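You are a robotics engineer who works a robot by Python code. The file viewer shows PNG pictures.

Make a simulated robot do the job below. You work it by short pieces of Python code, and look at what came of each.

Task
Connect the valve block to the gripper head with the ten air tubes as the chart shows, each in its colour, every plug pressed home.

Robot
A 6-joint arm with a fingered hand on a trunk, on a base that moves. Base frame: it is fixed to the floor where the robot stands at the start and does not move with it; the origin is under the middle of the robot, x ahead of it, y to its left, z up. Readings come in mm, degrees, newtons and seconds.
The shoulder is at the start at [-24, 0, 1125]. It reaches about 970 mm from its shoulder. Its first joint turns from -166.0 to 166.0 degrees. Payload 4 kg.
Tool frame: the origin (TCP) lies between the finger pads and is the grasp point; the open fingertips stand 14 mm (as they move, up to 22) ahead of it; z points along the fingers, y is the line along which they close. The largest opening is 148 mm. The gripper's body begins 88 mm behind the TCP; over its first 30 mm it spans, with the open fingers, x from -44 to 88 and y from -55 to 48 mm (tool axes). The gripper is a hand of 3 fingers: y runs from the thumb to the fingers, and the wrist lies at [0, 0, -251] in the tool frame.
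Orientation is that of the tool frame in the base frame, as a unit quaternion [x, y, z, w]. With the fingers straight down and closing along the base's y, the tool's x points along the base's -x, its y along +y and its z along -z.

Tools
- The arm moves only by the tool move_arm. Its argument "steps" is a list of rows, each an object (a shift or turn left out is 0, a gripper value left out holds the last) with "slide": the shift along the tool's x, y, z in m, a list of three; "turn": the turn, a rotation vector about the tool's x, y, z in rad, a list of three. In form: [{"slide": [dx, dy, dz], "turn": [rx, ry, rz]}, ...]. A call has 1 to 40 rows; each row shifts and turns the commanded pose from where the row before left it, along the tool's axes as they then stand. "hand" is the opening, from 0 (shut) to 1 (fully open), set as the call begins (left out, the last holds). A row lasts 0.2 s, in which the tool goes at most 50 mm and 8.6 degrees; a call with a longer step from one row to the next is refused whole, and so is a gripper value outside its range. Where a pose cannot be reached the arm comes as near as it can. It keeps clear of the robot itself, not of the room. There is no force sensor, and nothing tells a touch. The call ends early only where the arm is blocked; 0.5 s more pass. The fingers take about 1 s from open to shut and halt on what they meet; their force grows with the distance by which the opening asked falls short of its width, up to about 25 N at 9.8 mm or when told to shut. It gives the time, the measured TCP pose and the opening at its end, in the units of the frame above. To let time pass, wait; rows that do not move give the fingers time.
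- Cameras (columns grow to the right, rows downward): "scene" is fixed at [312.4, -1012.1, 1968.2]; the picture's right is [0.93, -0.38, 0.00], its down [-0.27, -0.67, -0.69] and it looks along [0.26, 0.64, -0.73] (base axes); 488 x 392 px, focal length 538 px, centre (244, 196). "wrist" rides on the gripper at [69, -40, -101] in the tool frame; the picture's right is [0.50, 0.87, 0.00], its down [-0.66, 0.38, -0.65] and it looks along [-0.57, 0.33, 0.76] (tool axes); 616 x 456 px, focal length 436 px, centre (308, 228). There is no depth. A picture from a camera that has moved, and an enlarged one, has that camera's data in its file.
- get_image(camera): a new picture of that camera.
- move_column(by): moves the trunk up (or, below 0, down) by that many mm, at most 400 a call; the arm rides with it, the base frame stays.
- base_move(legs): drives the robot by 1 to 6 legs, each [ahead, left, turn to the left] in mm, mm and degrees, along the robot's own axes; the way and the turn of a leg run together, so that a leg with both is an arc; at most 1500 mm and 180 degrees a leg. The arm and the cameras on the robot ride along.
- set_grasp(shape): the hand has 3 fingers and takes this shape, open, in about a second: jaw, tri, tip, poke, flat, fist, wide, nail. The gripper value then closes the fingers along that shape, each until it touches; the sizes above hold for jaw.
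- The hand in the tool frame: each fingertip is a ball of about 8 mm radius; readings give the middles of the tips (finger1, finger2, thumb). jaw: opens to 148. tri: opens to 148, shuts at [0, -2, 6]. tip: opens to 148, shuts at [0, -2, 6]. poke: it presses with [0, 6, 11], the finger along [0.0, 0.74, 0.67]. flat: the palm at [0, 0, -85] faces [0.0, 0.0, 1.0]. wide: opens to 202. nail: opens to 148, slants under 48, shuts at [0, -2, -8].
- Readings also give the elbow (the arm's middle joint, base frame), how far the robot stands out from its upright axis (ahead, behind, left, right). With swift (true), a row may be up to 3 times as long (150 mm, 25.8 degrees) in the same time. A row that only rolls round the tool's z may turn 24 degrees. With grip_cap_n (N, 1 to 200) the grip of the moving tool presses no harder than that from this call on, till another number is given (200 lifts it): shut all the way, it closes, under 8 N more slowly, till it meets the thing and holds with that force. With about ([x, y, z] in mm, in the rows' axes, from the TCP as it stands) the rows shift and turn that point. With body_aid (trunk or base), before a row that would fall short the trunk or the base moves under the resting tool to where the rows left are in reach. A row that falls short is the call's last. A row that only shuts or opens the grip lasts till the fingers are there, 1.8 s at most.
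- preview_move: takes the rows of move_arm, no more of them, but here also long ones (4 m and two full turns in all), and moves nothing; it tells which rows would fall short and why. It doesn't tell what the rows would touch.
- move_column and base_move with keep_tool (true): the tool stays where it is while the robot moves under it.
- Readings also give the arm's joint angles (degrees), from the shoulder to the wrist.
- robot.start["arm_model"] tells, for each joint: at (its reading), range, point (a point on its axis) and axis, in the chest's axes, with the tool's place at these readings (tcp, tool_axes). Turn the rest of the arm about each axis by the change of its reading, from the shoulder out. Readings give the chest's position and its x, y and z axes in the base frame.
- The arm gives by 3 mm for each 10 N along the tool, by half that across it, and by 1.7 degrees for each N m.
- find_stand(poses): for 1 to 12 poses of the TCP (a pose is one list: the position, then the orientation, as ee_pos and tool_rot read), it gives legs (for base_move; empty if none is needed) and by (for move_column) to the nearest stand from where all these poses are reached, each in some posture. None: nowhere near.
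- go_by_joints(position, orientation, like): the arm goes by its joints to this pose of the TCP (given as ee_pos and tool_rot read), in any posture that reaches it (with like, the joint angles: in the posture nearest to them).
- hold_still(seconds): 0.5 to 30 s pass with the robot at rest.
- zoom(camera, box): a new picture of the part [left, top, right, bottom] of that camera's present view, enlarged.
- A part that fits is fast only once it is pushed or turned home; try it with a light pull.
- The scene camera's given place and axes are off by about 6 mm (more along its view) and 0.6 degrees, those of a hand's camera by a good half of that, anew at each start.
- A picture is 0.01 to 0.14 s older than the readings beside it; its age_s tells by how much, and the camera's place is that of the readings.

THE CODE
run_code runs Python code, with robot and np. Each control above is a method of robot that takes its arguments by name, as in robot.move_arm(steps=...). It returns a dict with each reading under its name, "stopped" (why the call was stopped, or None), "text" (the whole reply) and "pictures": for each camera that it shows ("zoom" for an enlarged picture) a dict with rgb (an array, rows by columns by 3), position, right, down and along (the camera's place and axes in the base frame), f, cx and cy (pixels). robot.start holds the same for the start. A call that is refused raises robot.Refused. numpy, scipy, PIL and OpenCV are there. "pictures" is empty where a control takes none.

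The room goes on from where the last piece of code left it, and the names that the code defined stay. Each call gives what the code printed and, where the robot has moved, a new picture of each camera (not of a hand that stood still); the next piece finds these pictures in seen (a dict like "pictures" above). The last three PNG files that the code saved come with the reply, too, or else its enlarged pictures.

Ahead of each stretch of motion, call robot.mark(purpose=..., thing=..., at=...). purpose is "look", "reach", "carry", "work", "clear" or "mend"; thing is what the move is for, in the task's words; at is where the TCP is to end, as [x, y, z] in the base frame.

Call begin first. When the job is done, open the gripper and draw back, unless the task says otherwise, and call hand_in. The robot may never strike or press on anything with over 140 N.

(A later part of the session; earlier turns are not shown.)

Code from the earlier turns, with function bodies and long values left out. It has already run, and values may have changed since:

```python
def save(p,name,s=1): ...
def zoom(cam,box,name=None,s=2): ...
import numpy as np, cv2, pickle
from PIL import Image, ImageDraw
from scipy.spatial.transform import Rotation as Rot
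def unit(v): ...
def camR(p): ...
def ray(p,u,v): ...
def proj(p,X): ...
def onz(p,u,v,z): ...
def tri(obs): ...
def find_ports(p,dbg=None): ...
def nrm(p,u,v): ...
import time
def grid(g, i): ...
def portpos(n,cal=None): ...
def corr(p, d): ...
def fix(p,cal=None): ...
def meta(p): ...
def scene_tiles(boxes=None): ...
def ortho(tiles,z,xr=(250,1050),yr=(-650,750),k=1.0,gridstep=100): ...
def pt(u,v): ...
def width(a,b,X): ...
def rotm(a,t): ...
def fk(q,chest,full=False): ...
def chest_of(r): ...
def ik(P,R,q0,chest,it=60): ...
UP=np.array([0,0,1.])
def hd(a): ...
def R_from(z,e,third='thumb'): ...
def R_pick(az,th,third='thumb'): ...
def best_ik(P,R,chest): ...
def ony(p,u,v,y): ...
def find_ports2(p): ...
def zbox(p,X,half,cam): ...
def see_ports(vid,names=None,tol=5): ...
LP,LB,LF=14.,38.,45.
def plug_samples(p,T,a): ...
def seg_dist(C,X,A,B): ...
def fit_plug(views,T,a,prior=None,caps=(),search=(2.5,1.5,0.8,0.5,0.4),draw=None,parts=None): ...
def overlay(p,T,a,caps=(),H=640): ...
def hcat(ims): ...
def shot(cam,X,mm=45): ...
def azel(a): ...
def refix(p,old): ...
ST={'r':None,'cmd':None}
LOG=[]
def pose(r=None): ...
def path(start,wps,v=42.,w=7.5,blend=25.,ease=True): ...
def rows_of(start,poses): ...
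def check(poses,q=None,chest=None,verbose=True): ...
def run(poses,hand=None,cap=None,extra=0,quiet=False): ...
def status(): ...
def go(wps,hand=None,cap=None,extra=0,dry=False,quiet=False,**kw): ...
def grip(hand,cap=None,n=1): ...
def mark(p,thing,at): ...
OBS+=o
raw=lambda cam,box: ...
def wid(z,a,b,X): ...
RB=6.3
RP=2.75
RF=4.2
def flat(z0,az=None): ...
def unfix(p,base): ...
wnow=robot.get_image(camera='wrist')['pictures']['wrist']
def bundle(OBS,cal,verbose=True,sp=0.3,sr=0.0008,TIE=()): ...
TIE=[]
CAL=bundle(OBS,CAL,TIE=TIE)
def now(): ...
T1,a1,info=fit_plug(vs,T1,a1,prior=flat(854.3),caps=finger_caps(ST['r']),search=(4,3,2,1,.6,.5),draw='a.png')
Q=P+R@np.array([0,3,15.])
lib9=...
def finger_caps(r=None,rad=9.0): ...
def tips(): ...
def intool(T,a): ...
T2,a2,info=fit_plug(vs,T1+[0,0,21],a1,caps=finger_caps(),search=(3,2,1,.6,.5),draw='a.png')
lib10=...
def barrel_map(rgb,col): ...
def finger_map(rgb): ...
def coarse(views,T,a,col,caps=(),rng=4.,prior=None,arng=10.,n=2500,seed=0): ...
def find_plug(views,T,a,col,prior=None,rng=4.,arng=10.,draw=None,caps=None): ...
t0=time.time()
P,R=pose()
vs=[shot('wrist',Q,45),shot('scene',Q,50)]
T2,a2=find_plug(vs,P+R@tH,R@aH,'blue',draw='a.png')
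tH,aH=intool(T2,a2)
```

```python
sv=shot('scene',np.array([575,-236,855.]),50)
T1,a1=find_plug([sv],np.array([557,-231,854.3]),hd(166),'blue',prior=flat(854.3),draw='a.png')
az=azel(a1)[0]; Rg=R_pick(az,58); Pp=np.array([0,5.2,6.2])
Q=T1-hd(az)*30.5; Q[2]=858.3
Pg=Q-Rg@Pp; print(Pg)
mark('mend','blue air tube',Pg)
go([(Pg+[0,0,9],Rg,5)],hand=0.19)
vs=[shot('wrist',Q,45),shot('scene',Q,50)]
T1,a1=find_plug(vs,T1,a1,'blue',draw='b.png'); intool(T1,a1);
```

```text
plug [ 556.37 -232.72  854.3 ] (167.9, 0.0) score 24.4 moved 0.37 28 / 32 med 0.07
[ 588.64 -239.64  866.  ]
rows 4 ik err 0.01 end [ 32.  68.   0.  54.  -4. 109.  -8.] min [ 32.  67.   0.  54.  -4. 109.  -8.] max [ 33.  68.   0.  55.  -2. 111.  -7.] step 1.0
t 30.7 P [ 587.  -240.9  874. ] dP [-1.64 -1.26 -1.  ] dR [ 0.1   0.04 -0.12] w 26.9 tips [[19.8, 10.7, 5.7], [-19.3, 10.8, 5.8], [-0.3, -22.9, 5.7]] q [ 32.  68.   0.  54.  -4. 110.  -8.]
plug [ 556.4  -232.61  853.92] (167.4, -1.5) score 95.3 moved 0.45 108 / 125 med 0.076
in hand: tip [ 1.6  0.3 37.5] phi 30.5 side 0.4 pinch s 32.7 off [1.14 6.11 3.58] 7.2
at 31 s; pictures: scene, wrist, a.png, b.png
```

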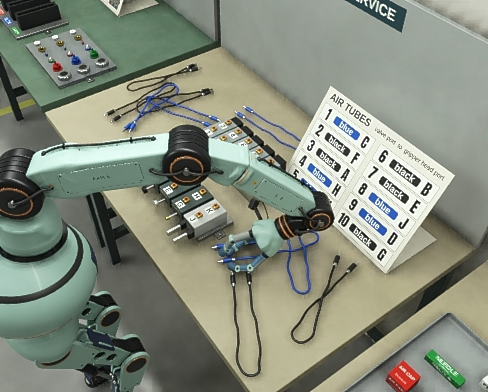

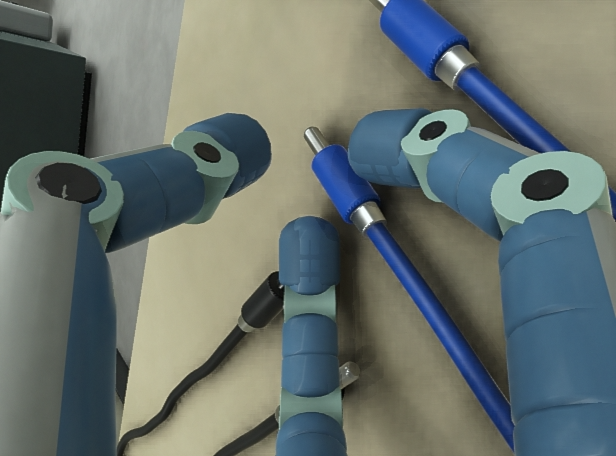

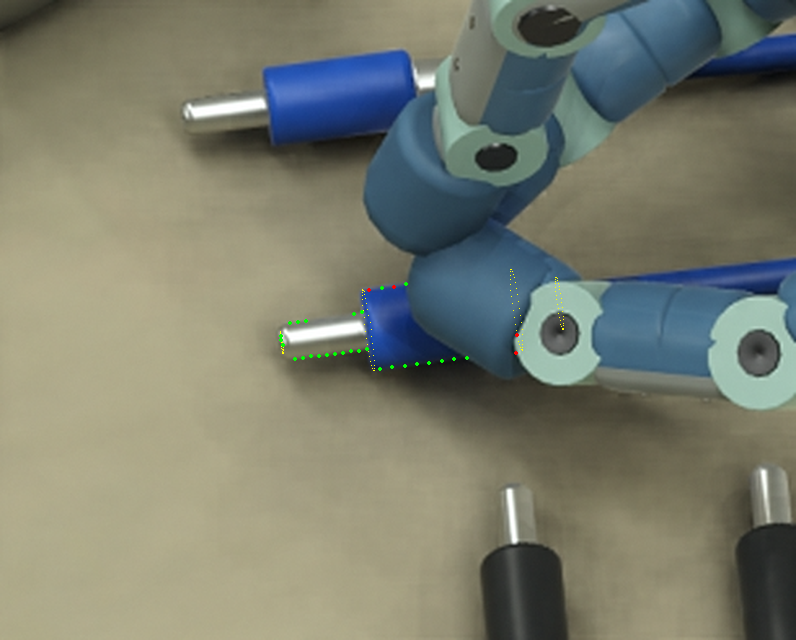

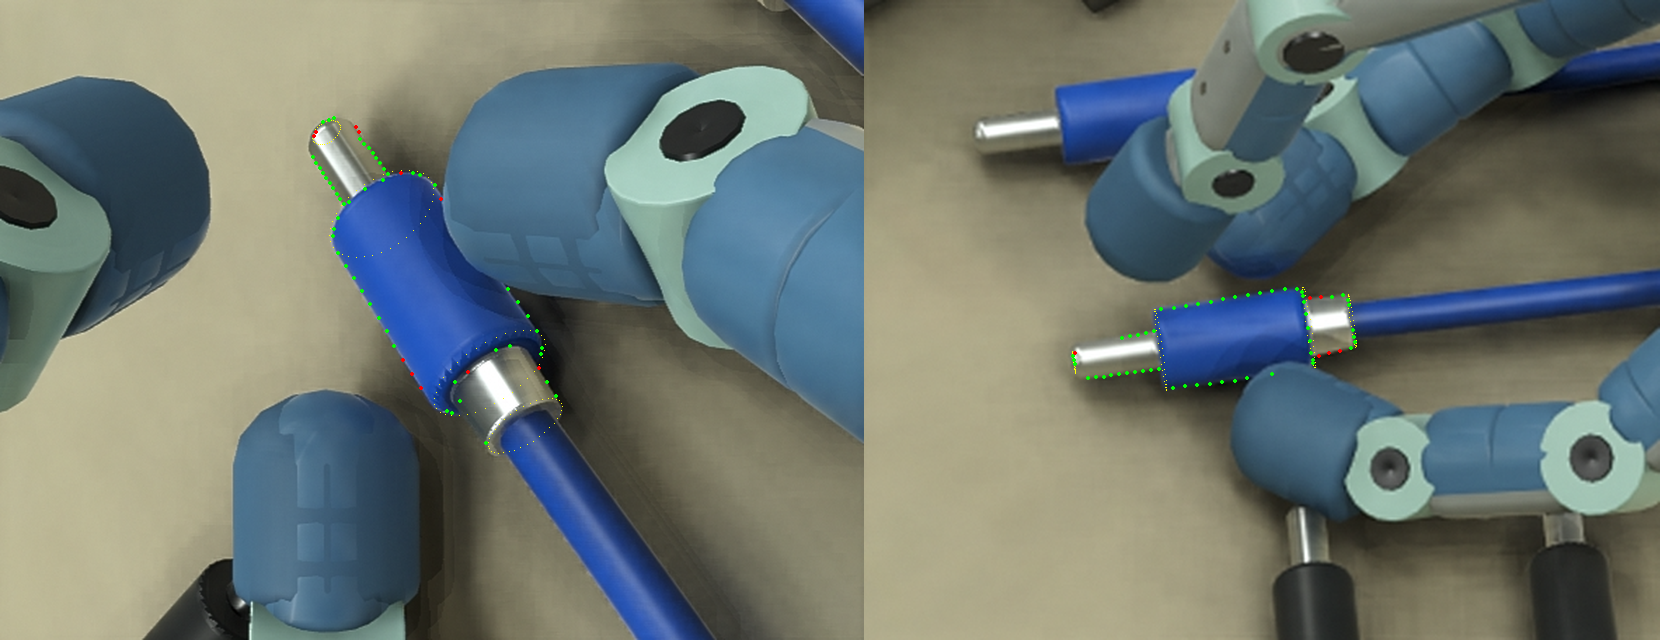

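```python
go([(Pg+[0,0.5,-0.8],Rg,5)]); print(tips())
grip(0.0,cap=4,n=1); print(tips())
Pc,Rc=ST['cmd']
mark('carry','blue air tube',portpos('K')+[0,0,25])
go([(Pc+[0,0,25],Rc,8)]); print(tips())
def inhand(col,t0=None,a0=None,draw='a.png',scene=True,rng=4.,arng=10.):
    P,R=pose(); t0=tH if t0 is None else t0; a0=aH if a0 is None else a0
    X=P+R@(t0-a0*18); vs=[shot('wrist',X,45)]+([shot('scene',X,50)] if scene else [])
    T,a=find_plug(vs,P+R@t0,R@a0,col,draw=draw,rng=rng,arng=arng); return intool(T,a)+(vs,)
tH,aH,vs=inhand('blue',np.array([-1.5,-6.3,35.5]),unit([0,-.54,.84]))
```

```text
rows 4 ik err 0.01 end [ 32.  69.   0.  53.  -4. 109.  -8.] min [ 32.  68.   0.  53.  -4. 109.  -8.] max [ 32.  69.   0.  54.  -4. 110.  -8.] step 0.0
t 32.0 P [ 589.4 -240.1  867.5] dP [ 0.76 -0.96  2.3 ] dR [-0.08  0.02 -0.1 ] w 26.8 tips [[19.0, 7.8, 4.0], [-18.8, 7.5, 5.9], [-0.3, -22.9, 5.7]] q [ 32.  69.   0.  53.  -4. 109.  -8.]
[[ 594.14 -221.7   858.74]
 [ 584.42 -258.27  858.04]
 [ 572.76 -236.78  883.9 ]]
t 34.1 P [ 587.1 -239.7  865.7] dP [-1.54 -0.56  0.5 ] dR [ 0.1   0.04 -0.12] w 5.0 tips [[13.1, 5.2, 6.0], [-10.6, 4.0, 5.6], [-0.1, -7.2, 4.9]] q [ 32.  69.   0.  53.  -4. 109.  -8.]
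[[ 587.59 -226.39  858.13]
 [ 582.28 -249.49  859.33]
 [ 579.29 -238.12  869.22]]
rows 5 ik err 0.05 end [ 33.  66.   0.  55.  -4. 110.  -8.] min [ 32.  66.   0.  53.  -4. 109.  -8.] max [ 33.  69.   0.  55.  -4. 110.  -8.] step 1.0
t 35.5 P [ 589.6 -239.3  889.6] dP [ 0.96 -0.16 -0.6 ] dR [ 0.1   0.04 -0.12] w 4.1 tips [[13.1, 5.2, 6.0], [-11.3, 4.1, 6.7], [-0.1, -7.2, 4.9]] q [ 32.  66.   0.  54.  -4. 111.  -8.]
[[ 590.09 -225.99  882.03]
 [ 583.77 -249.59  882.56]
 [ 581.79 -237.72  893.12]]
plug [ 556.19 -231.01  878.8 ] (164.9, 1.3) score 46.2 moved 0.56 53 / 64 med 0.07
in hand: tip [ 1.02 -9.04 34.91] phi 33.2 side 2.9 pinch s 31.4 off [-1.48  3.47  2.37] 4.5
at 36 s; pictures: scene, wrist, a.png
```

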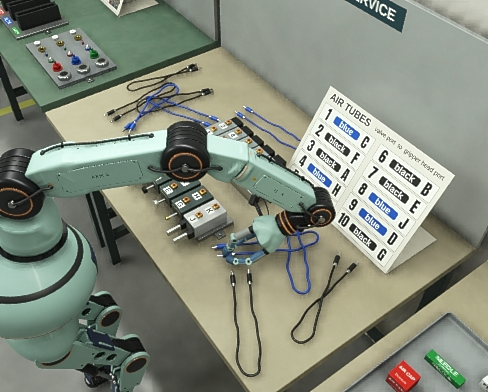

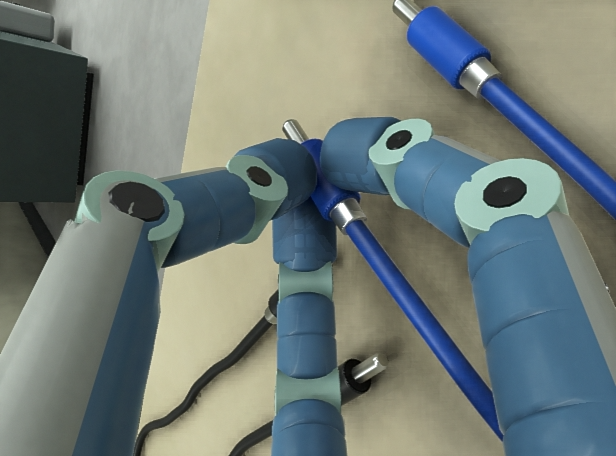

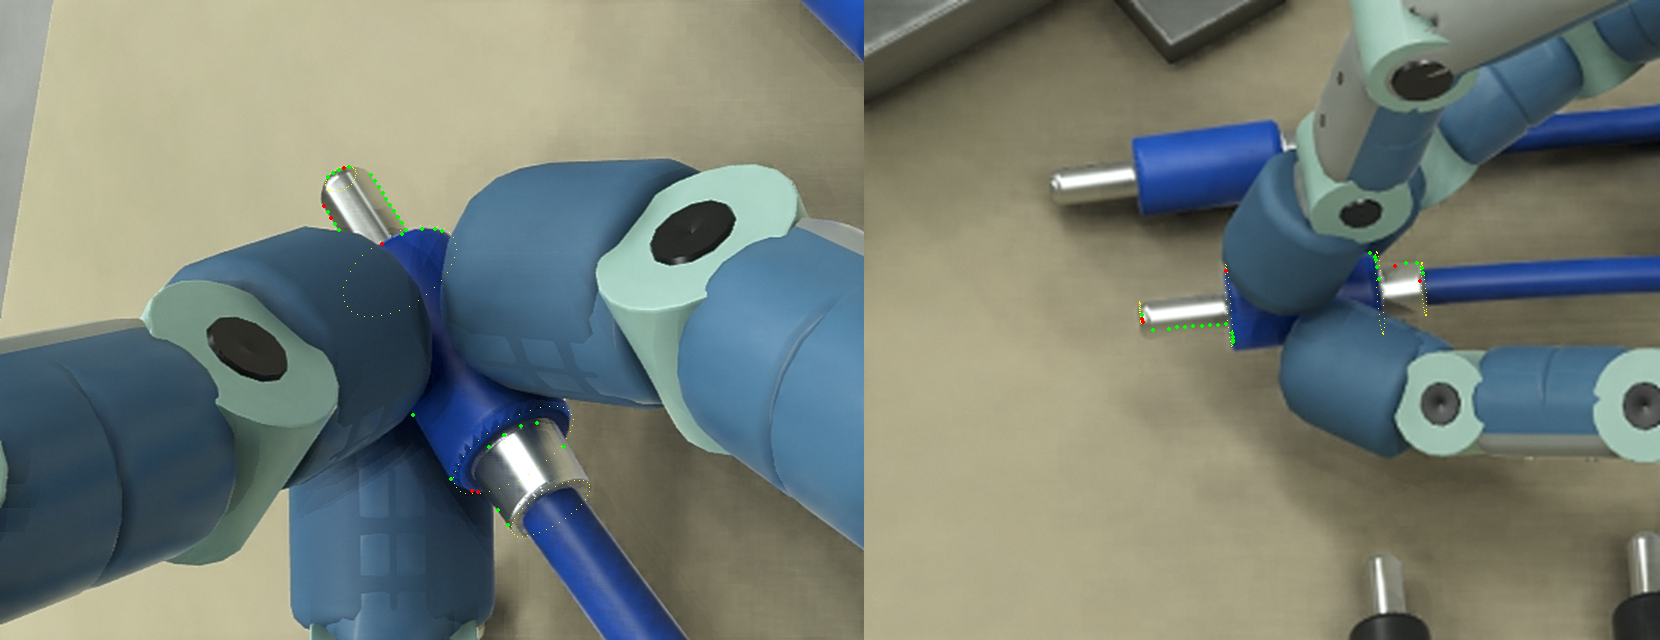

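```python
def mount(r,p):
    P,R=pose(r); return R.T@(np.array(p['position'])-P),np.degrees(Rot.from_matrix(R.T@camR(p)).as_rotvec())
print(mount(robot.start,robot.start['pictures']['wrist']))
print(mount(ST['r'],ST['r']['pictures']['wrist']) if ST['r']['pictures'] else 'no pictures in a move')
pw=robot.get_image(camera='wrist')['pictures']['wrist']; print(mount(ST['r'],pw), mount(ST['r'],seen['wrist']))
print(mount(LOG[0],wnow))
print(Rot.from_matrix(Rg).as_quat(), ST['r']['tool_rot'])
Pc,Rc=ST['cmd']; print('cam in commanded frame',Rc.T@(pw['position']-Pc))
for r in LOG: 
    print(r['time'],np.array(r['ee_pos']),fk(r['joint angles'],chest_of(r))[0]-r['ee_pos'],r['chest position'],r['robot x, y, heading'])
```

```text
(array([  69.32,  -40.64, -100.1 ]), array([-36.96, -21.3 ,  57.2 ]))
no pictures in a move
(array([  67.79,  -40.38, -100.99]), array([-36.93, -21.36,  57.33])) (array([  67.79,  -40.38, -100.99]), array([-36.93, -21.36,  57.33]))
(array([  66.29,  -39.77, -100.41]), array([-36.8 , -21.39,  57.25]))
[ 0.68  0.55 -0.3  -0.38] [0.68, 0.549, -0.304, -0.378]
cam in commanded frame [  67.56  -39.27 -101.72]
6.0 [ 600.9 -243.4  911.9] [1.43 0.27 1.41] [140.0, -68.7, 1129.5] [191.4, -58.8, 13.6]
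7.5 [ 590.1 -237.3  868.1] [1.77 0.55 1.97] [140.0, -68.7, 1129.6] [191.4, -58.8, 13.6]
9.0 [ 589.6 -238.1  867.3] [1.11 1.56 0.86] [140.1, -68.8, 1129.5] [191.4, -58.8, 13.6]
10.8 [ 587.7 -237.9  869.9] [ 2.54  1.61 -0.23] [139.7, -68.7, 1129.5] [191.4, -58.8, 13.6]
11.5 [ 588.7 -237.6  867.5] [1.91 1.19 0.43] [139.6, -68.5, 1129.6] [191.5, -58.8, 13.6]
12.7 [ 589.1 -236.4  865.4] [0.57 0.07 0.26] [139.6, -68.6, 1129.5] [191.4, -58.8, 13.6]
14.2 [ 587.  -235.3  895.6] [ 0.81 -0.33 -0.68] [140.1, -68.8, 1129.5] [191.4, -58.8, 13.6]
23.1 [ 587.9 -236.6  874.2] [ 0.97  1.16 -0.51] [140.1, -68.8, 1129.5] [191.4, -58.8, 13.6]
24.9 [ 588.4 -236.4  873.3] [ 1.57  0.27 -0.36] [140.0, -68.7, 1129.5] [191.4, -58.8, 13.6]
25.7 [ 587.9 -238.9  867.3] [1.78 0.73 0.79] [140.0, -68.7, 1129.5] [191.4, -58.7, 13.6]
27.4 [ 588.9 -240.3  866.7] [0.31 2.56 0.28] [140.0, -68.8, 1129.5] [191.4, -58.8, 13.6]
28.7 [ 589.1 -238.6  888.2] [ 1.    0.87 -0.93] [140.1, -68.8, 1129.5] [191.4, -58.8, 13.6]
29.6 [ 589.1 -238.6  888.1] [ 0.8   0.98 -0.46] [140.1, -68.8, 1129.5] [191.4, -58.8, 13.6]
30.7 [ 587.  -240.9  874. ] [2.34 2.2  0.62] [140.1, -68.7, 1129.5] [191.4, -58.8, 13.6]
32.0 [ 589.4 -240.1  867.5] [1.03 1.88 0.87] [139.9, -68.6, 1129.6] [191.4, -58.8, 13.6]
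34.1 [ 587.1 -239.7  865.7] [3.02 1.42 0.99] [140.0, -68.7, 1129.5] [191.4, -58.8, 13.6]
35.5 [ 589.6 -239.3  889.6] [0.67 0.62 0.04] [140.1, -68.7, 1129.5] [191.4, -58.8, 13.6]
at 36 s; pictures: none, as the robot has not moved
```

```python
lib11=r'''
_ca=0.7569; _sa=np.sqrt(1-_ca**2); _r=np.array([.5,np.sqrt(.75),0]); _al=np.array([-_sa*np.sqrt(.75),_sa*.5,_ca])
RM=np.array([_r,np.cross(_al,_r),_al]).T; PM=np.array([69.28,-40,-101.])
def campose(p):
    u,_,vt=np.linalg.svd(camR(p)); R=u@vt@RM.T; return np.array(p['position'])-R@PM,R
def refresh():
    ST['w']=robot.get_image(camera='wrist')['pictures']['wrist']; ST['pose']=campose(ST['w'])
def pose(r=None):
    if r is None or r is ST['r']:
        if ST.get('for') is not ST['r']: refresh(); ST['for']=ST['r']
        return ST['pose']
    return np.array(r['ee_pos'],float),Rot.from_quat(r['tool_rot']).as_matrix()
def finger_caps(r=None,rad=9.0):
    r=r or ST['r']; P,R=pose(r); out=[]
    for t in r['fingertips']:
        t=np.array(t); u=unit([t[0],t[1],0]); a=t+u*2.5+[0,0,-1.5]; b=t+u*9+[0,0,-16]
        out.append((P+R@a,P+R@b,rad)); out.append((P+R@b,P+R@(u*42+[0,0,-45]),rad+1))
    return out
def status():
    r=ST['r']; P,R=pose(); Pc,Rc=ST['cmd']
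    print('t',r['time'],'P',P,'dP',P-Pc,'dR',np.degrees(Rot.from_matrix(R@Rc.T).as_rotvec()),'w',r['grip_width'],'tips',r['fingertips'],'q',np.round(r['joint angles']))
def R_ins(aH,gaz):
    zt=np.array([0,0,1.]); u=unit(zt-aH*(aH@zt)); g=hd(gaz)
    return np.array([-UP,g,np.cross(-UP,g)]).T@np.array([aH,u,np.cross(aH,u)])
def slerp(Ra,Rb,u): return Ra@Rot.from_rotvec(Rot.from_matrix(Ra.T@Rb).as_rotvec()*u).as_matrix()
'''
open('lib11.py','w').write(lib11); exec(lib11)
status()
tH,aH,vs=inhand('blue')
K=portpos('K'); Ri=R_ins(aH,-70); P,R=pose(); T=P+R@tH
def via(tip,R): return (np.array(tip,float)-R@tH,R)
wps=[via([575,-205,935],slerp(R,Ri,.35)),via(K+[0,-15,35],slerp(R,Ri,.85)),via(K+[0,0,12],Ri)+(20,)]
print(K); go(wps,dry=True,w=6);
```

```text
t 35.5 P [ 589.05 -240.73  889.95] dP [ 0.41 -1.6  -0.24] dR [ 0.1   0.07 -0.1 ] w 4.1 tips [[13.1, 5.2, 6.0], [-11.3, 4.1, 6.7], [-0.1, -7.2, 4.9]] q [ 32.  66.   0.  54.  -4. 111.  -8.]
plug [ 556.25 -230.07  880.19] (161.9, 5.4) score 44.2 moved 0.4 39 / 48 med 0.069
in hand: tip [ 3.48 -9.85 34.29] phi 37.3 side 5.9 pinch s 31.1 off [-0.6   4.27  3.34] 5.5
[602.15 -98.9  912.9 ]
rows 19 ik err 0.03 end [ -4.  19.   0. 126. -61.  45. 129.] min [ -4.  14.   0.  54. -61.  42.  -8.] max [ 33.  66.   0. 126.  -2. 111. 129.] step 15.0
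every row is in reach
fingertips at the last pose, as now bent (base frame): [[611.0, -88.0, 955.0], [589.0, -99.0, 956.0], [594.0, -86.0, 950.0]]
at 36 s; pictures: scene, wrist, a.png
```

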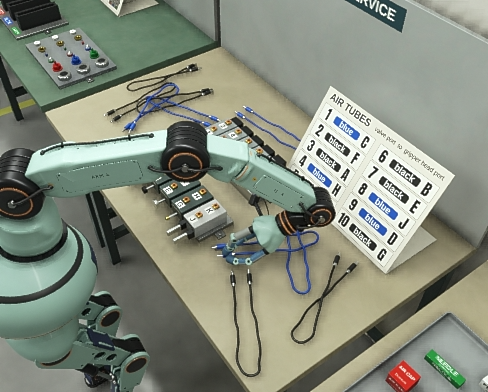

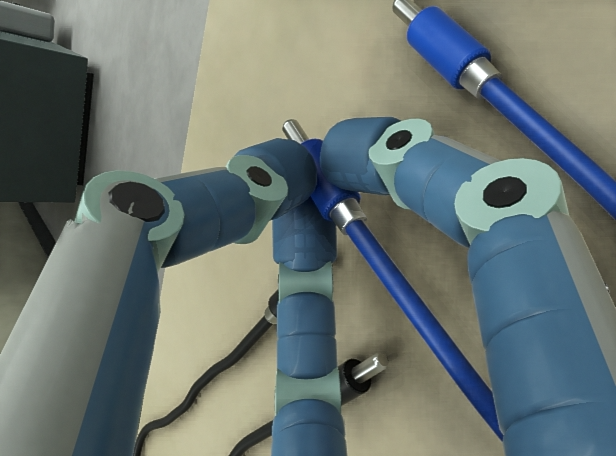

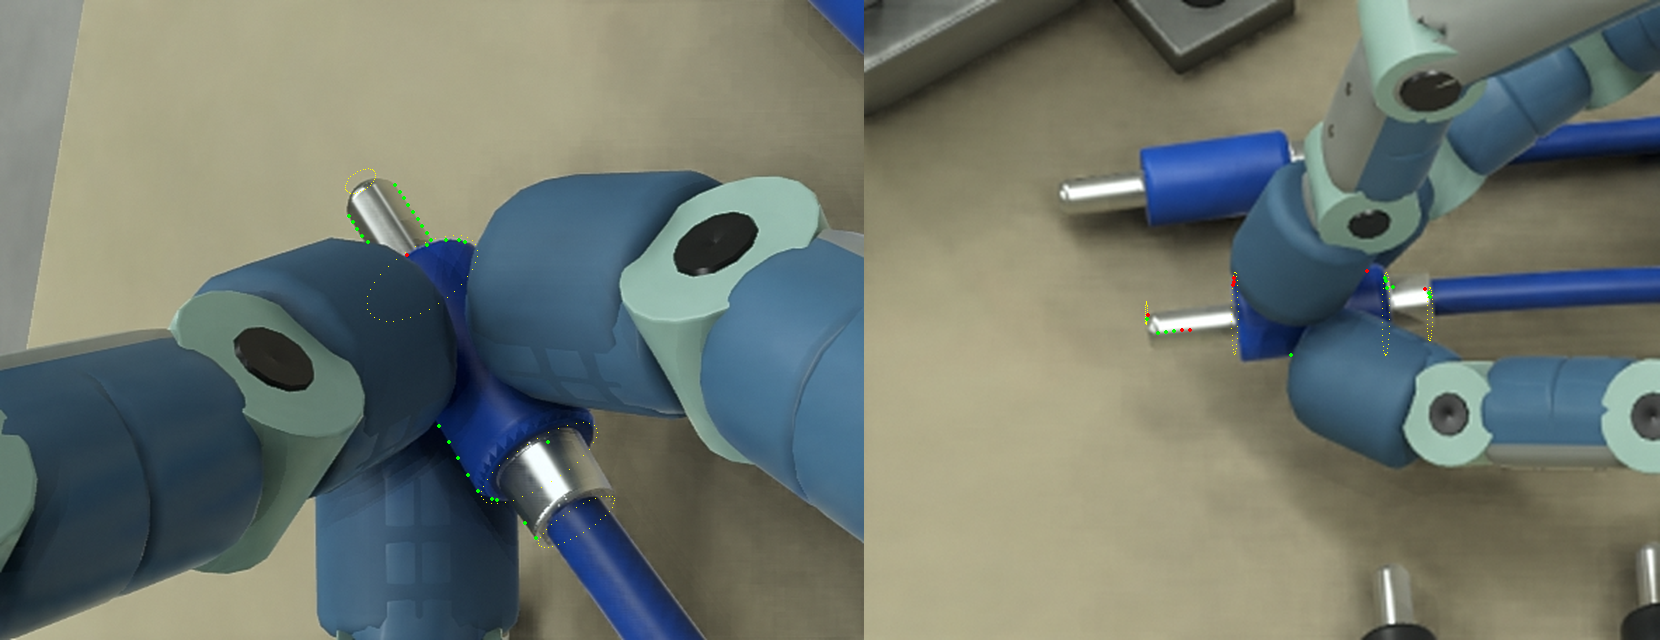

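```python
lib12=r'''
def plug_samples(p,T,a,dens=1.0):
    C=np.array(p['position']); v=C-(T-a*20); vp=v-a*(v@a); d=np.linalg.norm(vp); b=vp/d; n=np.cross(a,b); front=(v@a)>0
    S=[]
    def tv(s_): return abs((C-(T-a*s_))@a)/d
    def side(r,s0,s1,step,pid):
        if s1<=s0: return
        for sg in(1,-1):
            c=r/d; m=b*c+sg*n*np.sqrt(1-c*c)
            for s_ in np.arange(s0,s1+.01,step/dens): S.append((s_,r,m,m,pid))
    side(RP,1.6,LP-0.5-(0 if front else 5.8*tv(LP)),.9,0); side(RB,LP+1,LB-1,1.1,1); side(RF,LB+.7+(4.9*tv(LB) if front else 0),LF-.7,1.1,2)
    def arc(s_,r,a0,a1,sg,nn,pid):
        k=max(2,int(np.radians(a1-a0)*r*dens/.8))
        for t in np.radians(np.linspace(a0,a1,k)):
            for s2 in(1,-1): S.append((s_,r,sg*b*np.cos(t)+s2*n*np.sin(t),nn,pid))
    sg=-1 if front else 1; al=np.arctan(tv(0))   # the tip's edge is rounded, 1.1 mm
    for t in np.radians([-72,-55,-38,-22,-7,7,22,38,55,72]):
        be=np.arctan2(np.sin(al),np.cos(al)*np.cos(t)) if al>0 else 0
        be=np.arctan(np.tan(al)*np.cos(t)); be=np.pi/2-be if True else be
        nr=np.sin(np.arctan2(1,np.tan(al)*np.cos(t))+0)*0
        k=np.arctan(np.cos(t)/max(np.tan(al),1e-3))
        S.append((1.1*(1-np.sin(k)),RP-1.1+1.1*np.cos(k),sg*b*np.cos(t)+n*np.sin(t),a,3))
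    if front:
        arc(LP+.45,RB-.2,35,75,-1,a,4); arc(LB-.45,RB-.2,3,75,1,-a,5); arc(LF-.3,RF-.15,5,70,1,-a,6)
    else:
        arc(LP+.45,RB-.2,3,75,1,a,4); arc(LB-.45,RB-.2,48,75,-1,-a,5); arc(LF-.3,RF-.15,52,75,-1,-a,6); arc(LB+.15,RF-.1,5,70,1,-a,7)
    return S
def barrel_map(rgb,col):
    im=rgb.astype(np.float32); R,G,B=im[...,0],im[...,1],im[...,2]
    if col=='blue':
        m=np.clip((np.log((B+6)/(G+6))-0.40)/0.2,0,1); return m
    return np.clip((100-im.max(2))/25,0,1)*np.clip((0.30-np.abs(np.log((B+8)/(R+8))))/0.12,0,1)
def finger_map(rgb):
    im=rgb.astype(np.float32); R,G,B=im[...,0]+6,im[...,1]+6,im[...,2]+6
    m=((np.log(G/R)>0.13)&(np.log(B/G)<0.46)).astype(np.uint8)
    return cv2.morphologyEx(m,cv2.MORPH_OPEN,np.ones((5,5),np.uint8)).astype(np.float32)
def prep(p,col):
    bm=barrel_map(p['rgb'],col); k=max(3,int(p['f']/np.linalg.norm(p['position']-pose()[0])*1.5))|1
    bm=cv2.morphologyEx(bm,cv2.MORPH_CLOSE,cv2.getStructuringElement(cv2.MORPH_ELLIPSE,(k,k)))
    return bm,np.sqrt(p['rgb'].astype(np.float32)+8)*14,finger_map(p['rgb'])*(1-bm)
def smp(I,q): return cv2.remap(I,q[...,0].astype(np.float32),q[...,1].astype(np.float32),cv2.INTER_LINEAR,borderMode=cv2.BORDER_REPLICATE)
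def search_plug(views,PRE,T,a,rng,arng,prior,blurs,n=1500,seed=0,zmin=None,soff=0.4):
    rs=np.random.RandomState(seed); V=[]
    for p in views:
        sc=p['f']/np.linalg.norm(T-a*20-p['position']); S=plug_samples(p,T,a)
        if zmin is not None: S=[s for s in S if (T-a*s[0])[2]>zmin]
        s_=np.array([s[0] for s in S]); m=np.array([s[2] for s in S]); o=m*np.array([s[1] for s in S])[:,None]; pid=np.array([s[4] for s in S]); nn=np.array([s[3] for s in S])
        X=T-a*s_[:,None]+o; tg=np.where((pid<3)[:,None],a[None],np.cross(a,m)); t2=proj(p,X+tg*.1)-proj(p,X); t2/=np.linalg.norm(t2,axis=1,keepdims=True)
        n2=np.stack([-t2[:,1],t2[:,0]],1); n2*=np.sign((n2*(proj(p,X+nn*.1)-proj(p,X))).sum(1))[:,None]
        V.append((p,sc,s_,o,pid,n2))
    e1=unit(np.cross(a,[.3,.5,.8])); e2=np.cross(a,e1); M0=T-a*22; two=len(views)>1
    def un(x):
        aa=a+x[:,3:4]*e1+x[:,4:5]*e2; aa/=np.linalg.norm(aa,axis=1,keepdims=True); return M0+x[:,:3]+aa*22,aa
    def score(x,b,BL):
        t,aa=un(x); tot=np.zeros(len(x))
        for vi,((p,sc,s_,o,pid,n2),(bm,im,fm)) in enumerate(zip(V,BL)):
            oo=o[None]-aa[:,None]*np.einsum('kj,nj->nk',o,aa)[...,None]
            uv=proj(p,t[:,None]-aa[:,None]*s_[None,:,None]+oo)-.5
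            if vi==1: uv=uv+x[:,None,5:7]*sc
            d=n2[None]*max(b*sc,1.0); bi,bo,fi,fo=smp(bm,uv-d),smp(bm,uv+d),smp(fm,uv-d),smp(fm,uv+d)
            g=np.linalg.norm(smp(im,uv-d)-smp(im,uv+d),axis=-1); g=g/(g+14)
            sb=(bi-bo)*(1-.7*fo)-.6*np.clip(1-bi-fi,0,1)-.5*bo
            sm_=.8*g*(1-fi)*(1-bi)-.6*bi*(pid!=6)[None]
            s7=.6*(bi-bo)*(1-fo)
            tot+=np.where(np.isin(pid,(1,4,5))[None],sb,np.where((pid==7)[None],s7,sm_)).sum(1)
        if two: tot-=.5*((x[:,5:7]/soff)**2).sum(1)
        if prior: tot-=.5*np.sum(np.square(np.array(prior(t.T,aa.T))),axis=0)
        return tot
    mu=np.zeros((1,7)); sd=np.r_[[rng/1.7]*3,[np.radians(arng)/1.7]*2,[soff*two]*2]; cov=np.diag(sd**2+1e-12)
    for b in blurs:
        BL=[tuple(cv2.GaussianBlur(I,(0,0),max(.5,b*v[1]*.6)) for I in pre) for v,pre in zip(V,PRE)]
        for rep in range(2):
            x=np.vstack([mu,mu[rs.randint(len(mu),size=n)]+rs.multivariate_normal(np.zeros(7),cov,n)]); sc_=score(x,b,BL); i=np.argsort(-sc_)[:60]; mu=x[i]
            cov=.55*np.cov(mu.T)+.12*cov
    best=mu[:8].mean(0,keepdims=True); t,aa=un(best); return t[0],aa[0],sc_[i[0]],best[0,5:7]
def outline(p,T,a,H=560,extra=()):
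    k=H/p['rgb'].shape[0]; im=Image.fromarray(p['rgb']).resize((int(p['rgb'].shape[1]*k),H),Image.LANCZOS); d=ImageDraw.Draw(im)
    for s_,r,m,nn,pid in plug_samples(p,T,a):
        q=proj(p,T-a*s_+m*r)*k; d.rectangle([q[0]-.7,q[1]-.7,q[0]+.7,q[1]+.7],fill=(255,0,0) if pid in(0,3,2,6) else (255,255,0))
    for X in extra:
        t=np.linspace(0,2*np.pi,25)[:,None]
        for q in proj(p,X+3.1*np.c_[np.cos(t),np.sin(t),0*t])*k: d.rectangle([q[0]-.6,q[1]-.6,q[0]+.6,q[1]+.6],fill=(0,255,0))
    return im
def find_plug(views,T,a,col,prior=None,rng=4.,arng=10.,draw=None,zmin=None,extra=(),quiet=False):
    T=np.array(T,float); a=unit(a); PRE=[prep(p,col) for p in views]; res=[]
    for seed in range(3):
        t,aa,sc,off=search_plug(views,PRE,T,a,rng,arng,prior,(1.3,.9,.6,.4),seed=seed,zmin=zmin)
        res.append(search_plug(views,PRE,t,aa,.8,2.5,prior,(.4,.28,.2,.16),n=700,seed=seed,zmin=zmin))
    res.sort(key=lambda r:-r[2]); T,a,sc,off=res[0]
    if not quiet: print('plug',T,azel(a),'scores',np.array([r[2] for r in res]),'spread',np.array([np.linalg.norm(r[0]-T) for r in res[1:]]),'off',off)
    if draw: hcat([outline(p,T,a,extra=extra) for p in views]).save(draw)
    return T,a
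def flat(z0,az=None):
    return lambda t,a:[(t[2]-22*a[2]-z0)/.3,a[2]/.02]
def pinch_prior():
    P,R=pose(); f=np.array(ST['r']['fingertips']); x0=(f[0,0]+f[1,0])/2; ex=R[:,0]
    return lambda t,a:[(np.tensordot(ex,t-30*a,1)-ex@P-x0)/1.0,np.tensordot(ex,a,1)/.06]
def inhand(col,t0=None,a0=None,draw='a.png',scene=True,rng=4.,arng=10.,zmin=None,extra=(),prior=True):
    P,R=pose(); t0=tH if t0 is None else t0; a0=aH if a0 is None else a0
    X=P+R@(t0-a0*18); vs=[shot('wrist',X,42)]+([shot('scene',X,50)] if scene else [])
    T,a=find_plug(vs,P+R@t0,R@a0,col,draw=draw,rng=rng,arng=arng,zmin=zmin,extra=extra,prior=pinch_prior() if prior else None); return intool(T,a)+(vs,)
'''
open('lib12.py','w').write(lib12); exec(lib12)
t0=time.time()
tH,aH,vs=inhand('blue',prior=False); print(time.time()-t0)
_=inhand('blue',scene=False,prior=False,draw='b.png')
_=inhand('blue',scene=False,prior=True,draw=None)
```

```text
plug [ 555.98 -231.54  878.26] (166.4, -0.6) scores [56.3  56.28 56.24] spread [0.06 0.03] off [0.11 0.22]
in hand: tip [ 1.98 -8.18 35.27] phi 31.3 side 1.4 pinch s 31.4 off [0.31 3.46 2.1 ] 4.1
10.37429404258728
plug [ 557.12 -231.28  878.9 ] (167.1, -2.0) scores [26.01 26.   25.98] spread [0.04 0.03] off [-0.  0.]
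in hand: tip [ 2.48 -8.17 34.04] phi 29.9 side 0.7 pinch s 30.4 off [1.19 2.36 1.34] 3.0
plug [ 556.83 -231.35  878.67] (166.9, -1.7) scores [24.34 24.32 24.24] spread [0.07 0.03] off [0. 0.]
in hand: tip [ 2.34 -8.12 34.38] phi 30.2 side 0.9 pinch s 30.7 off [0.96 2.65 1.52] 3.2
at 36 s; pictures: a.png, b.png
```

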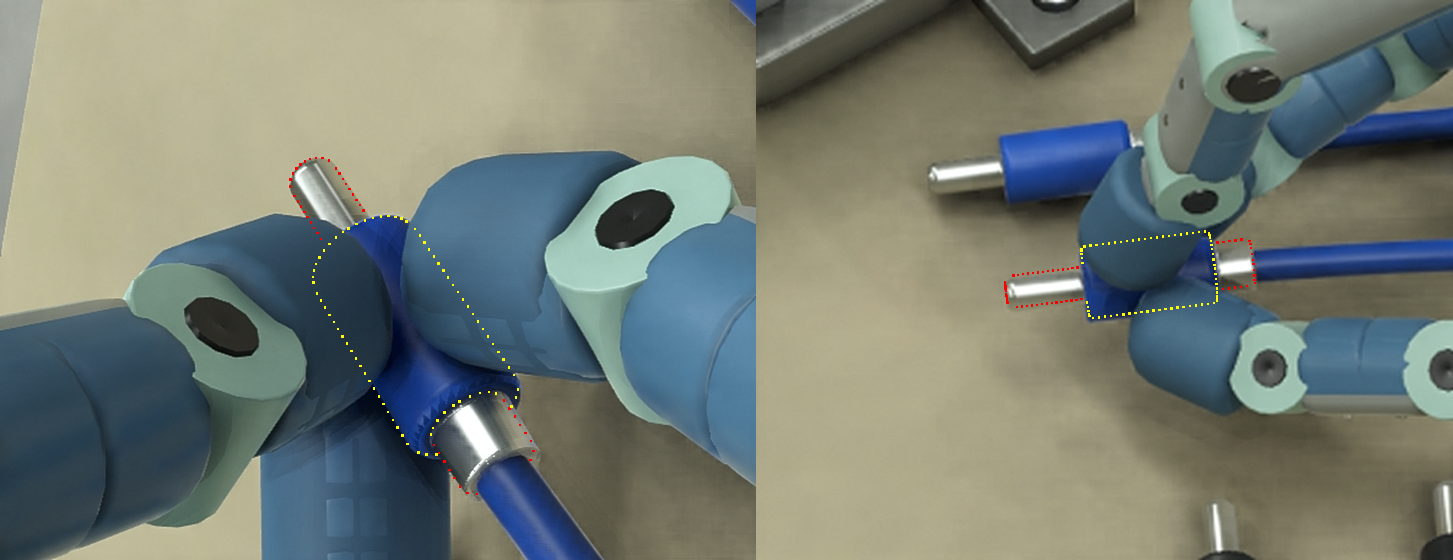

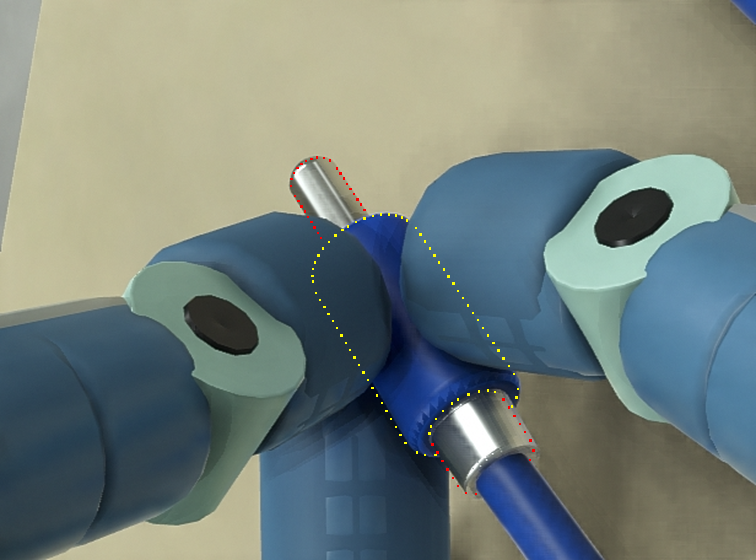

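```python
Ri=R_ins(aH,-70); P,R=pose()
wps=[via([575,-205,935],slerp(R,Ri,.35)),via(K+[0,-15,35],slerp(R,Ri,.85)),via(K+[0,0,12],Ri)+(20,)]
go(wps,w=6)
tH,aH,vs=inhand('blue',extra=[K],rng=5,arng=15)
```

```text
rows 19 ik err 0.03 end [ -1.  16.   0. 126. -53.  40. 126.] min [ -1.  14.   0.  54. -53.  39.  -8.] max [ 33.  66.   0. 126.  -0. 111. 126.] step 15.0
t 39.9 P [597.27 -90.35 959.43] dP [ 0.47 -1.49  0.1 ] dR [ 0.1  -0.27  0.04] w 0.0 tips [[7.1, 3.8, 5.9], [-6.9, 3.9, 6.6], [-0.5, -6.4, 6.7]] q [ -1.  17.   0. 125. -53.  40. 126.]
plug [595.93 -91.42 929.23] (125.6, -75.0) scores [11.37 11.34 11.29] spread [0.03 0.07] off [-0.32  0.04]
in hand: tip [ -1.06 -15.29  26.07] phi 45.9 side -2.3 pinch s 27.6 off [-0.05  0.63  0.64] 0.9
at 40 s; pictures: scene, wrist, a.png
```

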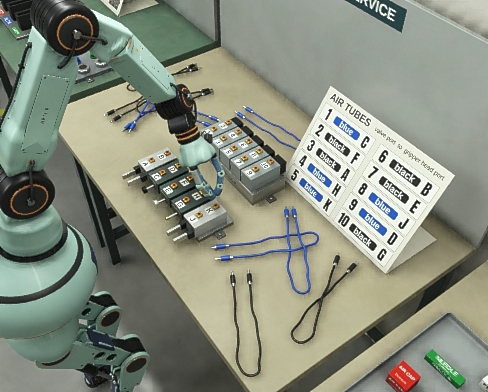

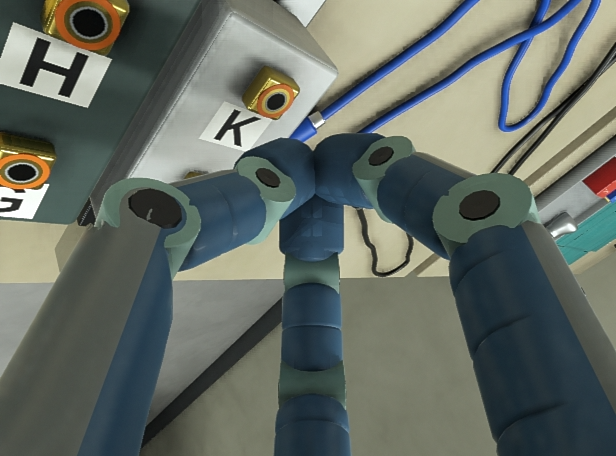

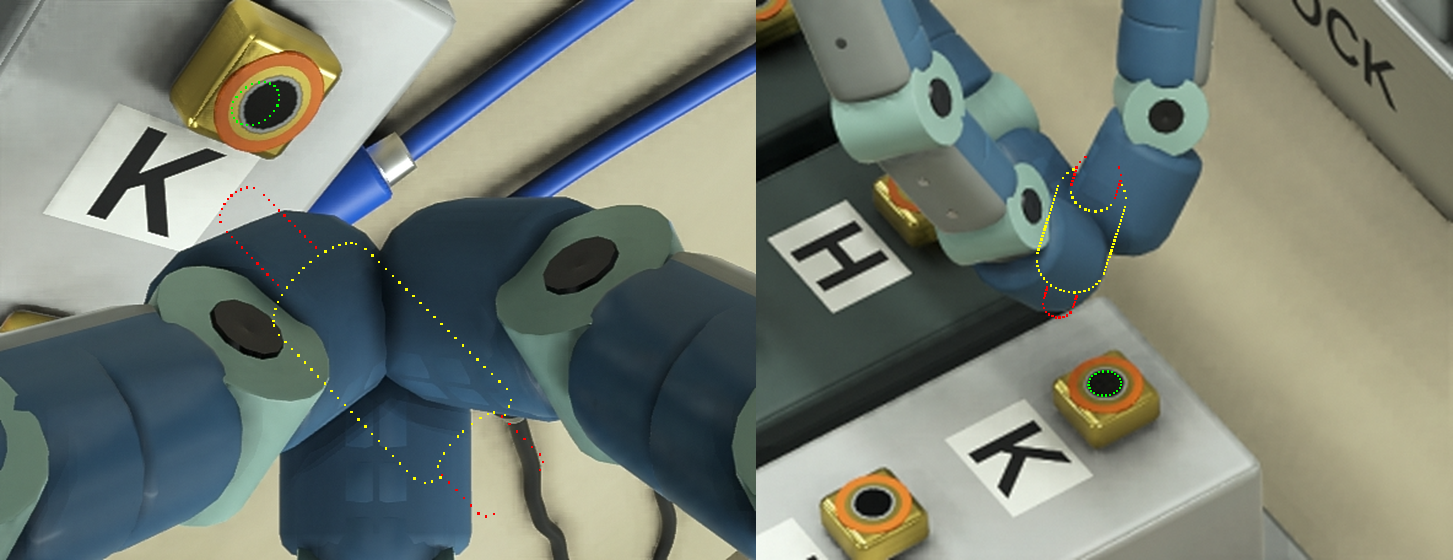

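```python
o=see_ports('w3',tol=5); print([x[1] for x in o]); OBS+=o
CAL=bundle(OBS,CAL,TIE=TIE)
sv=shot('scene',np.array([575,-236,855.]),70)
T1,a1=find_plug([sv],np.array([558,-231,854.3]),hd(166),'blue',prior=flat(854.3),draw='a.png',rng=8)
```

```text
['H', 'K']
rms mm 0.068 max 0.32
W [-0.28 -0.04  0.42] [-0.25  2.81  1.39]
S [-0.29 -0.07 -0.22] [-0.25 -1.73 -2.74]
H [547.71  19.27 914.13] 13.42 [64.01 51.99]
V [742.33  65.72 949.98] 13.42 [52.01 51.99]
sd W [0.05 0.08 0.09] [0.34 0.39 0.46] H [0.39 0.24 0.54] V [0.48 0.5  0.61]
w0 [-0.01  0.01  0.05] [-0.01  0.09  0.06]
w1 [-0.01 -0.02 -0.01] [ 0.08  0.01 -0.11]
w2 [-0.    0.01 -0.  ] [ 0.03  0.03 -0.16]
w3 [ 0.02  0.   -0.02] [-0.11 -0.09  0.24]
{'B1a': array([ 575.5, -234.1,  855.7]), 'B1b': array([ 594.5, -193.4,  855.5]), 'K1a': array([ 577.1, -287.3,  855.3]), 'K1b': array([ 615.8, -298.8,  855.5])}
plug [ 554.41 -222.96  854.79] (166.9, 1.3) scores [48.51 48.48 48.48] spread [0.01 0.02] off [ 0. -0.]
at 40 s; pictures: a.png
```

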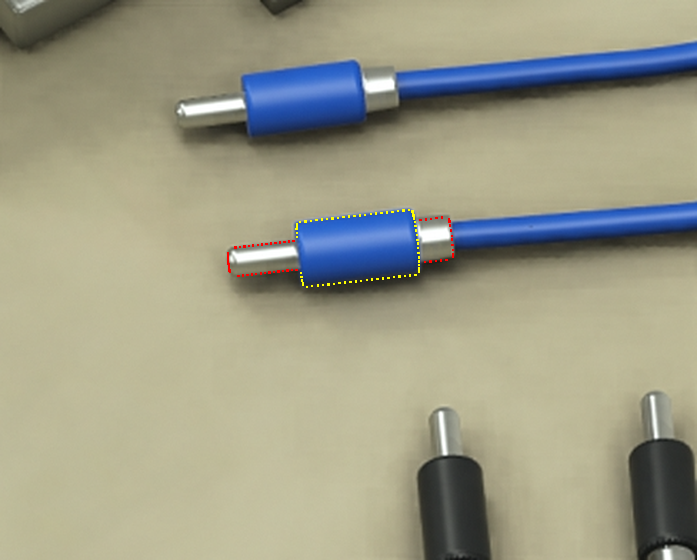

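```python
TZ=849.0; ZP=855.5
T1=onz(sv,*proj(sv,T1),ZP); az=167
Rg=R_pick(az,35); Q=T1-hd(az)*31
mark('mend','blue air tube',Q+[0,0,10])
go([(np.array([597,-150,985.]),slerp(pose()[1],Rg,.35)),(Q+[10,-8,95],Rg)])
r=robot.set_grasp(shape='nail'); ST['r']=r; print(r['text'])
go([(Q+[0,0,40],Rg,15)],hand=0.19,cap=4)
X=pose()[0]; hcat([shot('wrist',X,60),shot('scene',X,60)]).save('a.png')
```

```text
rows 13 ik err 0.05 end [34. 43.  0. 79. -1. 86. -9.] min [ -1.  13.   0.  79. -53.  37.  -9.] max [ 34.  43.   0. 125.   1.  86. 126.] step 20.0
t 42.9 P [ 593.67 -241.47  950.12] dP [-0.8  -3.03 -0.38] dR [0.04 0.21 0.14] w 0.0 tips [[7.1, 3.8, 5.9], [-6.9, 3.9, 6.6], [-0.5, -6.4, 6.7]] q [34. 43.  0. 78. -1. 87. -9.]
time: 43.8
ee_pos: [595.4, -239.5, 950.7]
tool_rot: [0.745, 0.595, -0.188, -0.235]
grip_width: 140.2
shape: nail
fingertips: [[68.5, 39.9, 6.9], [-65.2, 36.7, 8.6], [0.0, -78.6, 6.9]]
joint angles: [34.1, 43.2, 0.0, 78.5, -1.0, 86.7, -8.5]
elbow: [462.5, -155.3, 1339.5]
trunk travel left (down, up): [-275.0, 42.0]
robot x, y, heading: [191.4, -58.8, 13.6]
stands out: [547.0, 278.0, 349.0, 396.0]
chest position: [140.1, -68.8, 1129.5]
chest axes: [[0.964, 0.2305, -0.1322], [-0.2325, 0.9726, 0.0], [0.1286, 0.0307, 0.9912]]
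rows 6 ik err 0.05 end [33. 47.  0. 83. -0. 79. -8.] min [33. 43.  0. 78. -1. 79. -8.] max [34. 47.  0. 83. -0. 87. -8.] step 2.0
t 45.6 P [ 585.64 -232.65  897.28] dP [ 1.18 -2.22  1.78] dR [-0.18  0.09  0.1 ] w 49.4 tips [[23.6, 12.6, -8.4], [-24.2, 13.7, -7.0], [0.0, -36.4, -1.4]] q [33. 47.  0. 82. -0. 80. -8.]
at 46 s; pictures: scene, wrist, a.png
```

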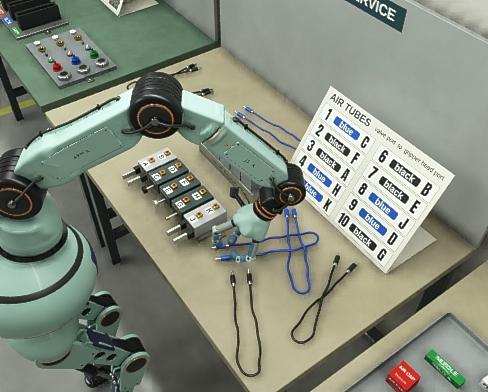

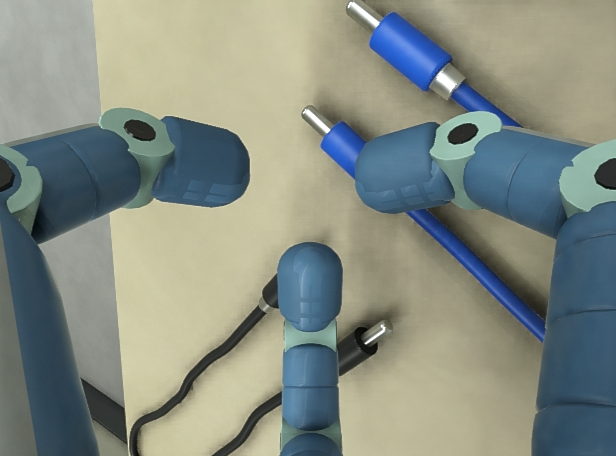

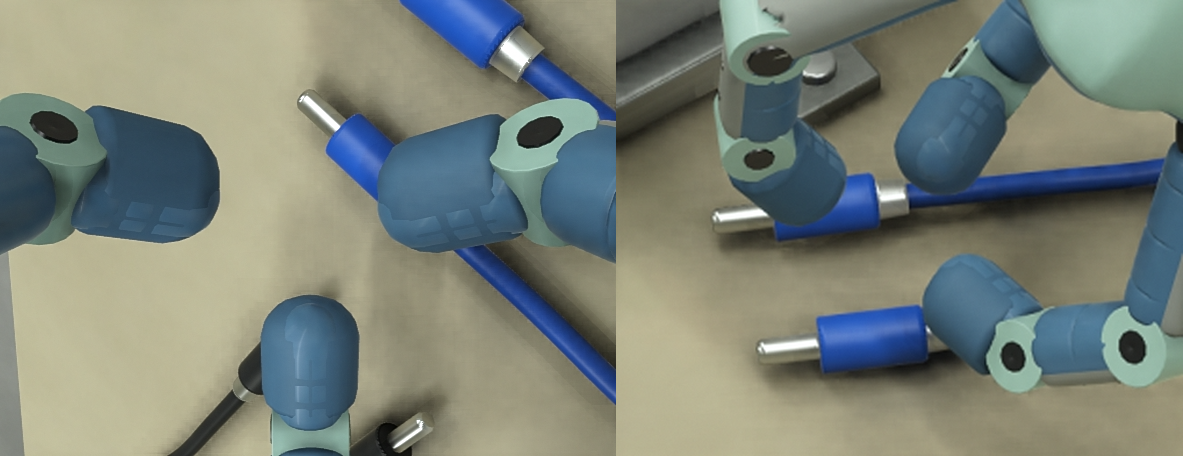

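```python
Pp=np.array([0,6,-8.]); Q=T1-hd(az)*30.5
Pg=Q-Rg@Pp; Pg[2]=TZ+9
err=pose()[0]-ST['cmd'][0]; print(err)
go([(Pg-err*.7+[0,0,12],Rg,20),(Pg-err*.7,Rg,6)]); print(tips()); print(Pg)
hcat([shot('wrist',Q,50),shot('scene',Q,50)]).save('a.png')
```

```text
[ 1.18 -2.22  1.78]
rows 5 ik err 0.03 end [33. 49.  0. 85. -0. 74. -8.] min [33. 47.  0. 82. -0. 74. -8.] max [33. 49.  0. 85. -0. 80. -8.] step 2.0
t 47.6 P [ 576.32 -229.82  859.52] dP [ 2.42 -3.19  2.76] dR [ 0.35 -0.48  0.02] w 28.1 tips [[19.9, 7.9, -8.9], [-19.1, 11.2, -7.2], [0.6, -22.5, -7.6]] q [33. 49.  0. 84.  0. 75. -8.]
[[ 592.04 -213.05  862.51]
 [ 585.   -251.42  858.93]
 [ 562.58 -226.19  878.56]]
[ 574.72 -228.18  858.  ]
at 48 s; pictures: scene, wrist, a.png
```

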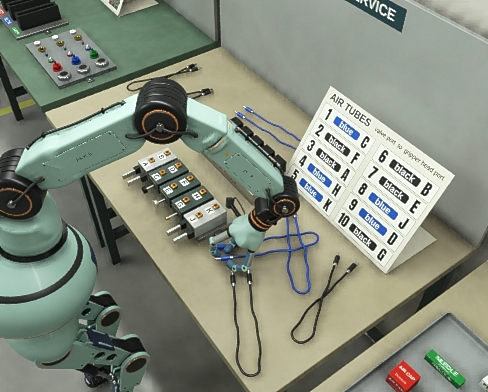

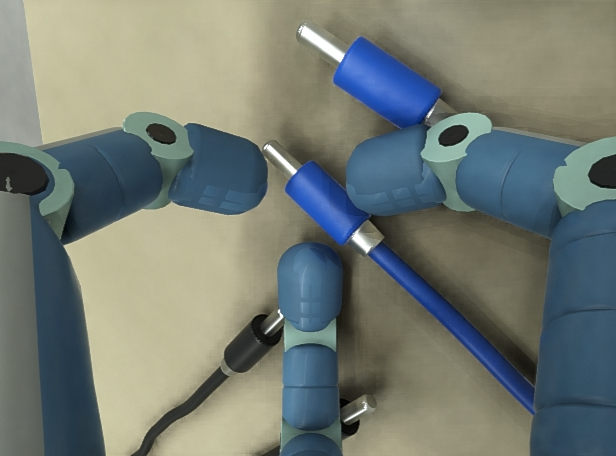

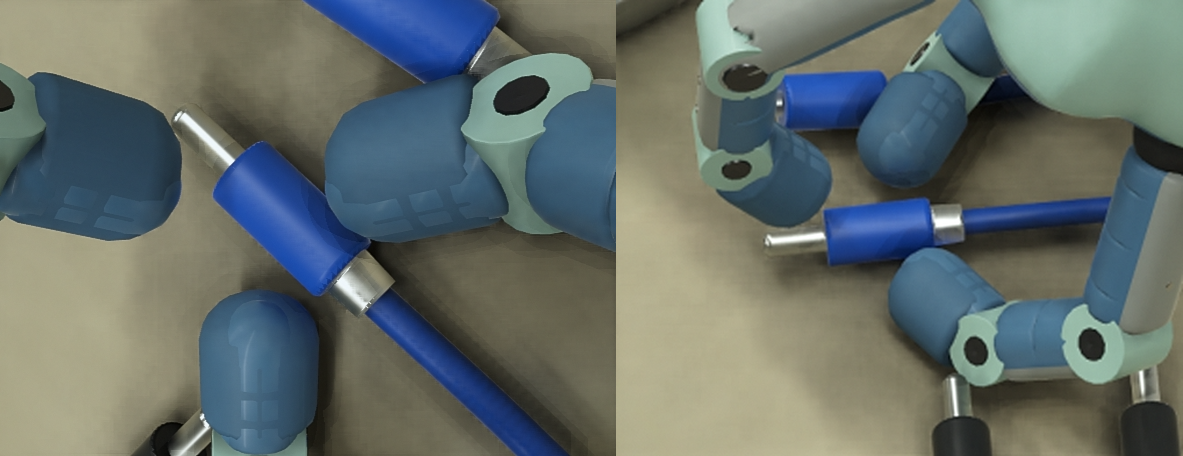

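```python
grip(0.0,cap=4,n=1); print(tips())
vs=[shot('wrist',Q,45),shot('scene',Q,50)]
T2,a2=find_plug(vs,T1,hd(az),'blue',draw='a.png',rng=5,arng=15); tH,aH=intool(T2,a2)
```

```text
t 50.2 P [ 575.   -229.34  858.77] dP [ 1.11 -2.71  2.02] dR [ 0.14 -0.29  0.07] w 5.2 tips [[15.3, 5.3, -7.4], [-10.6, 5.9, -7.0], [0.0, -6.9, -10.2]] q [33. 49.  0. 84. -0. 75. -8.]
[[ 586.78 -216.36  861.89]
 [ 581.24 -241.66  861.13]
 [ 575.14 -229.41  871.09]]
plug [ 551.91 -221.28  855.71] (166.2, -0.8) scores [55.93 55.81 55.74] spread [0.   0.05] off [ 0.22 -0.31]
in hand: tip [  2.68 -18.22  16.39] phi 54.5 side 0.8 pinch s 33.1 off [-0.16  3.11  4.37] 5.4
at 50 s; pictures: scene, wrist, a.png
```

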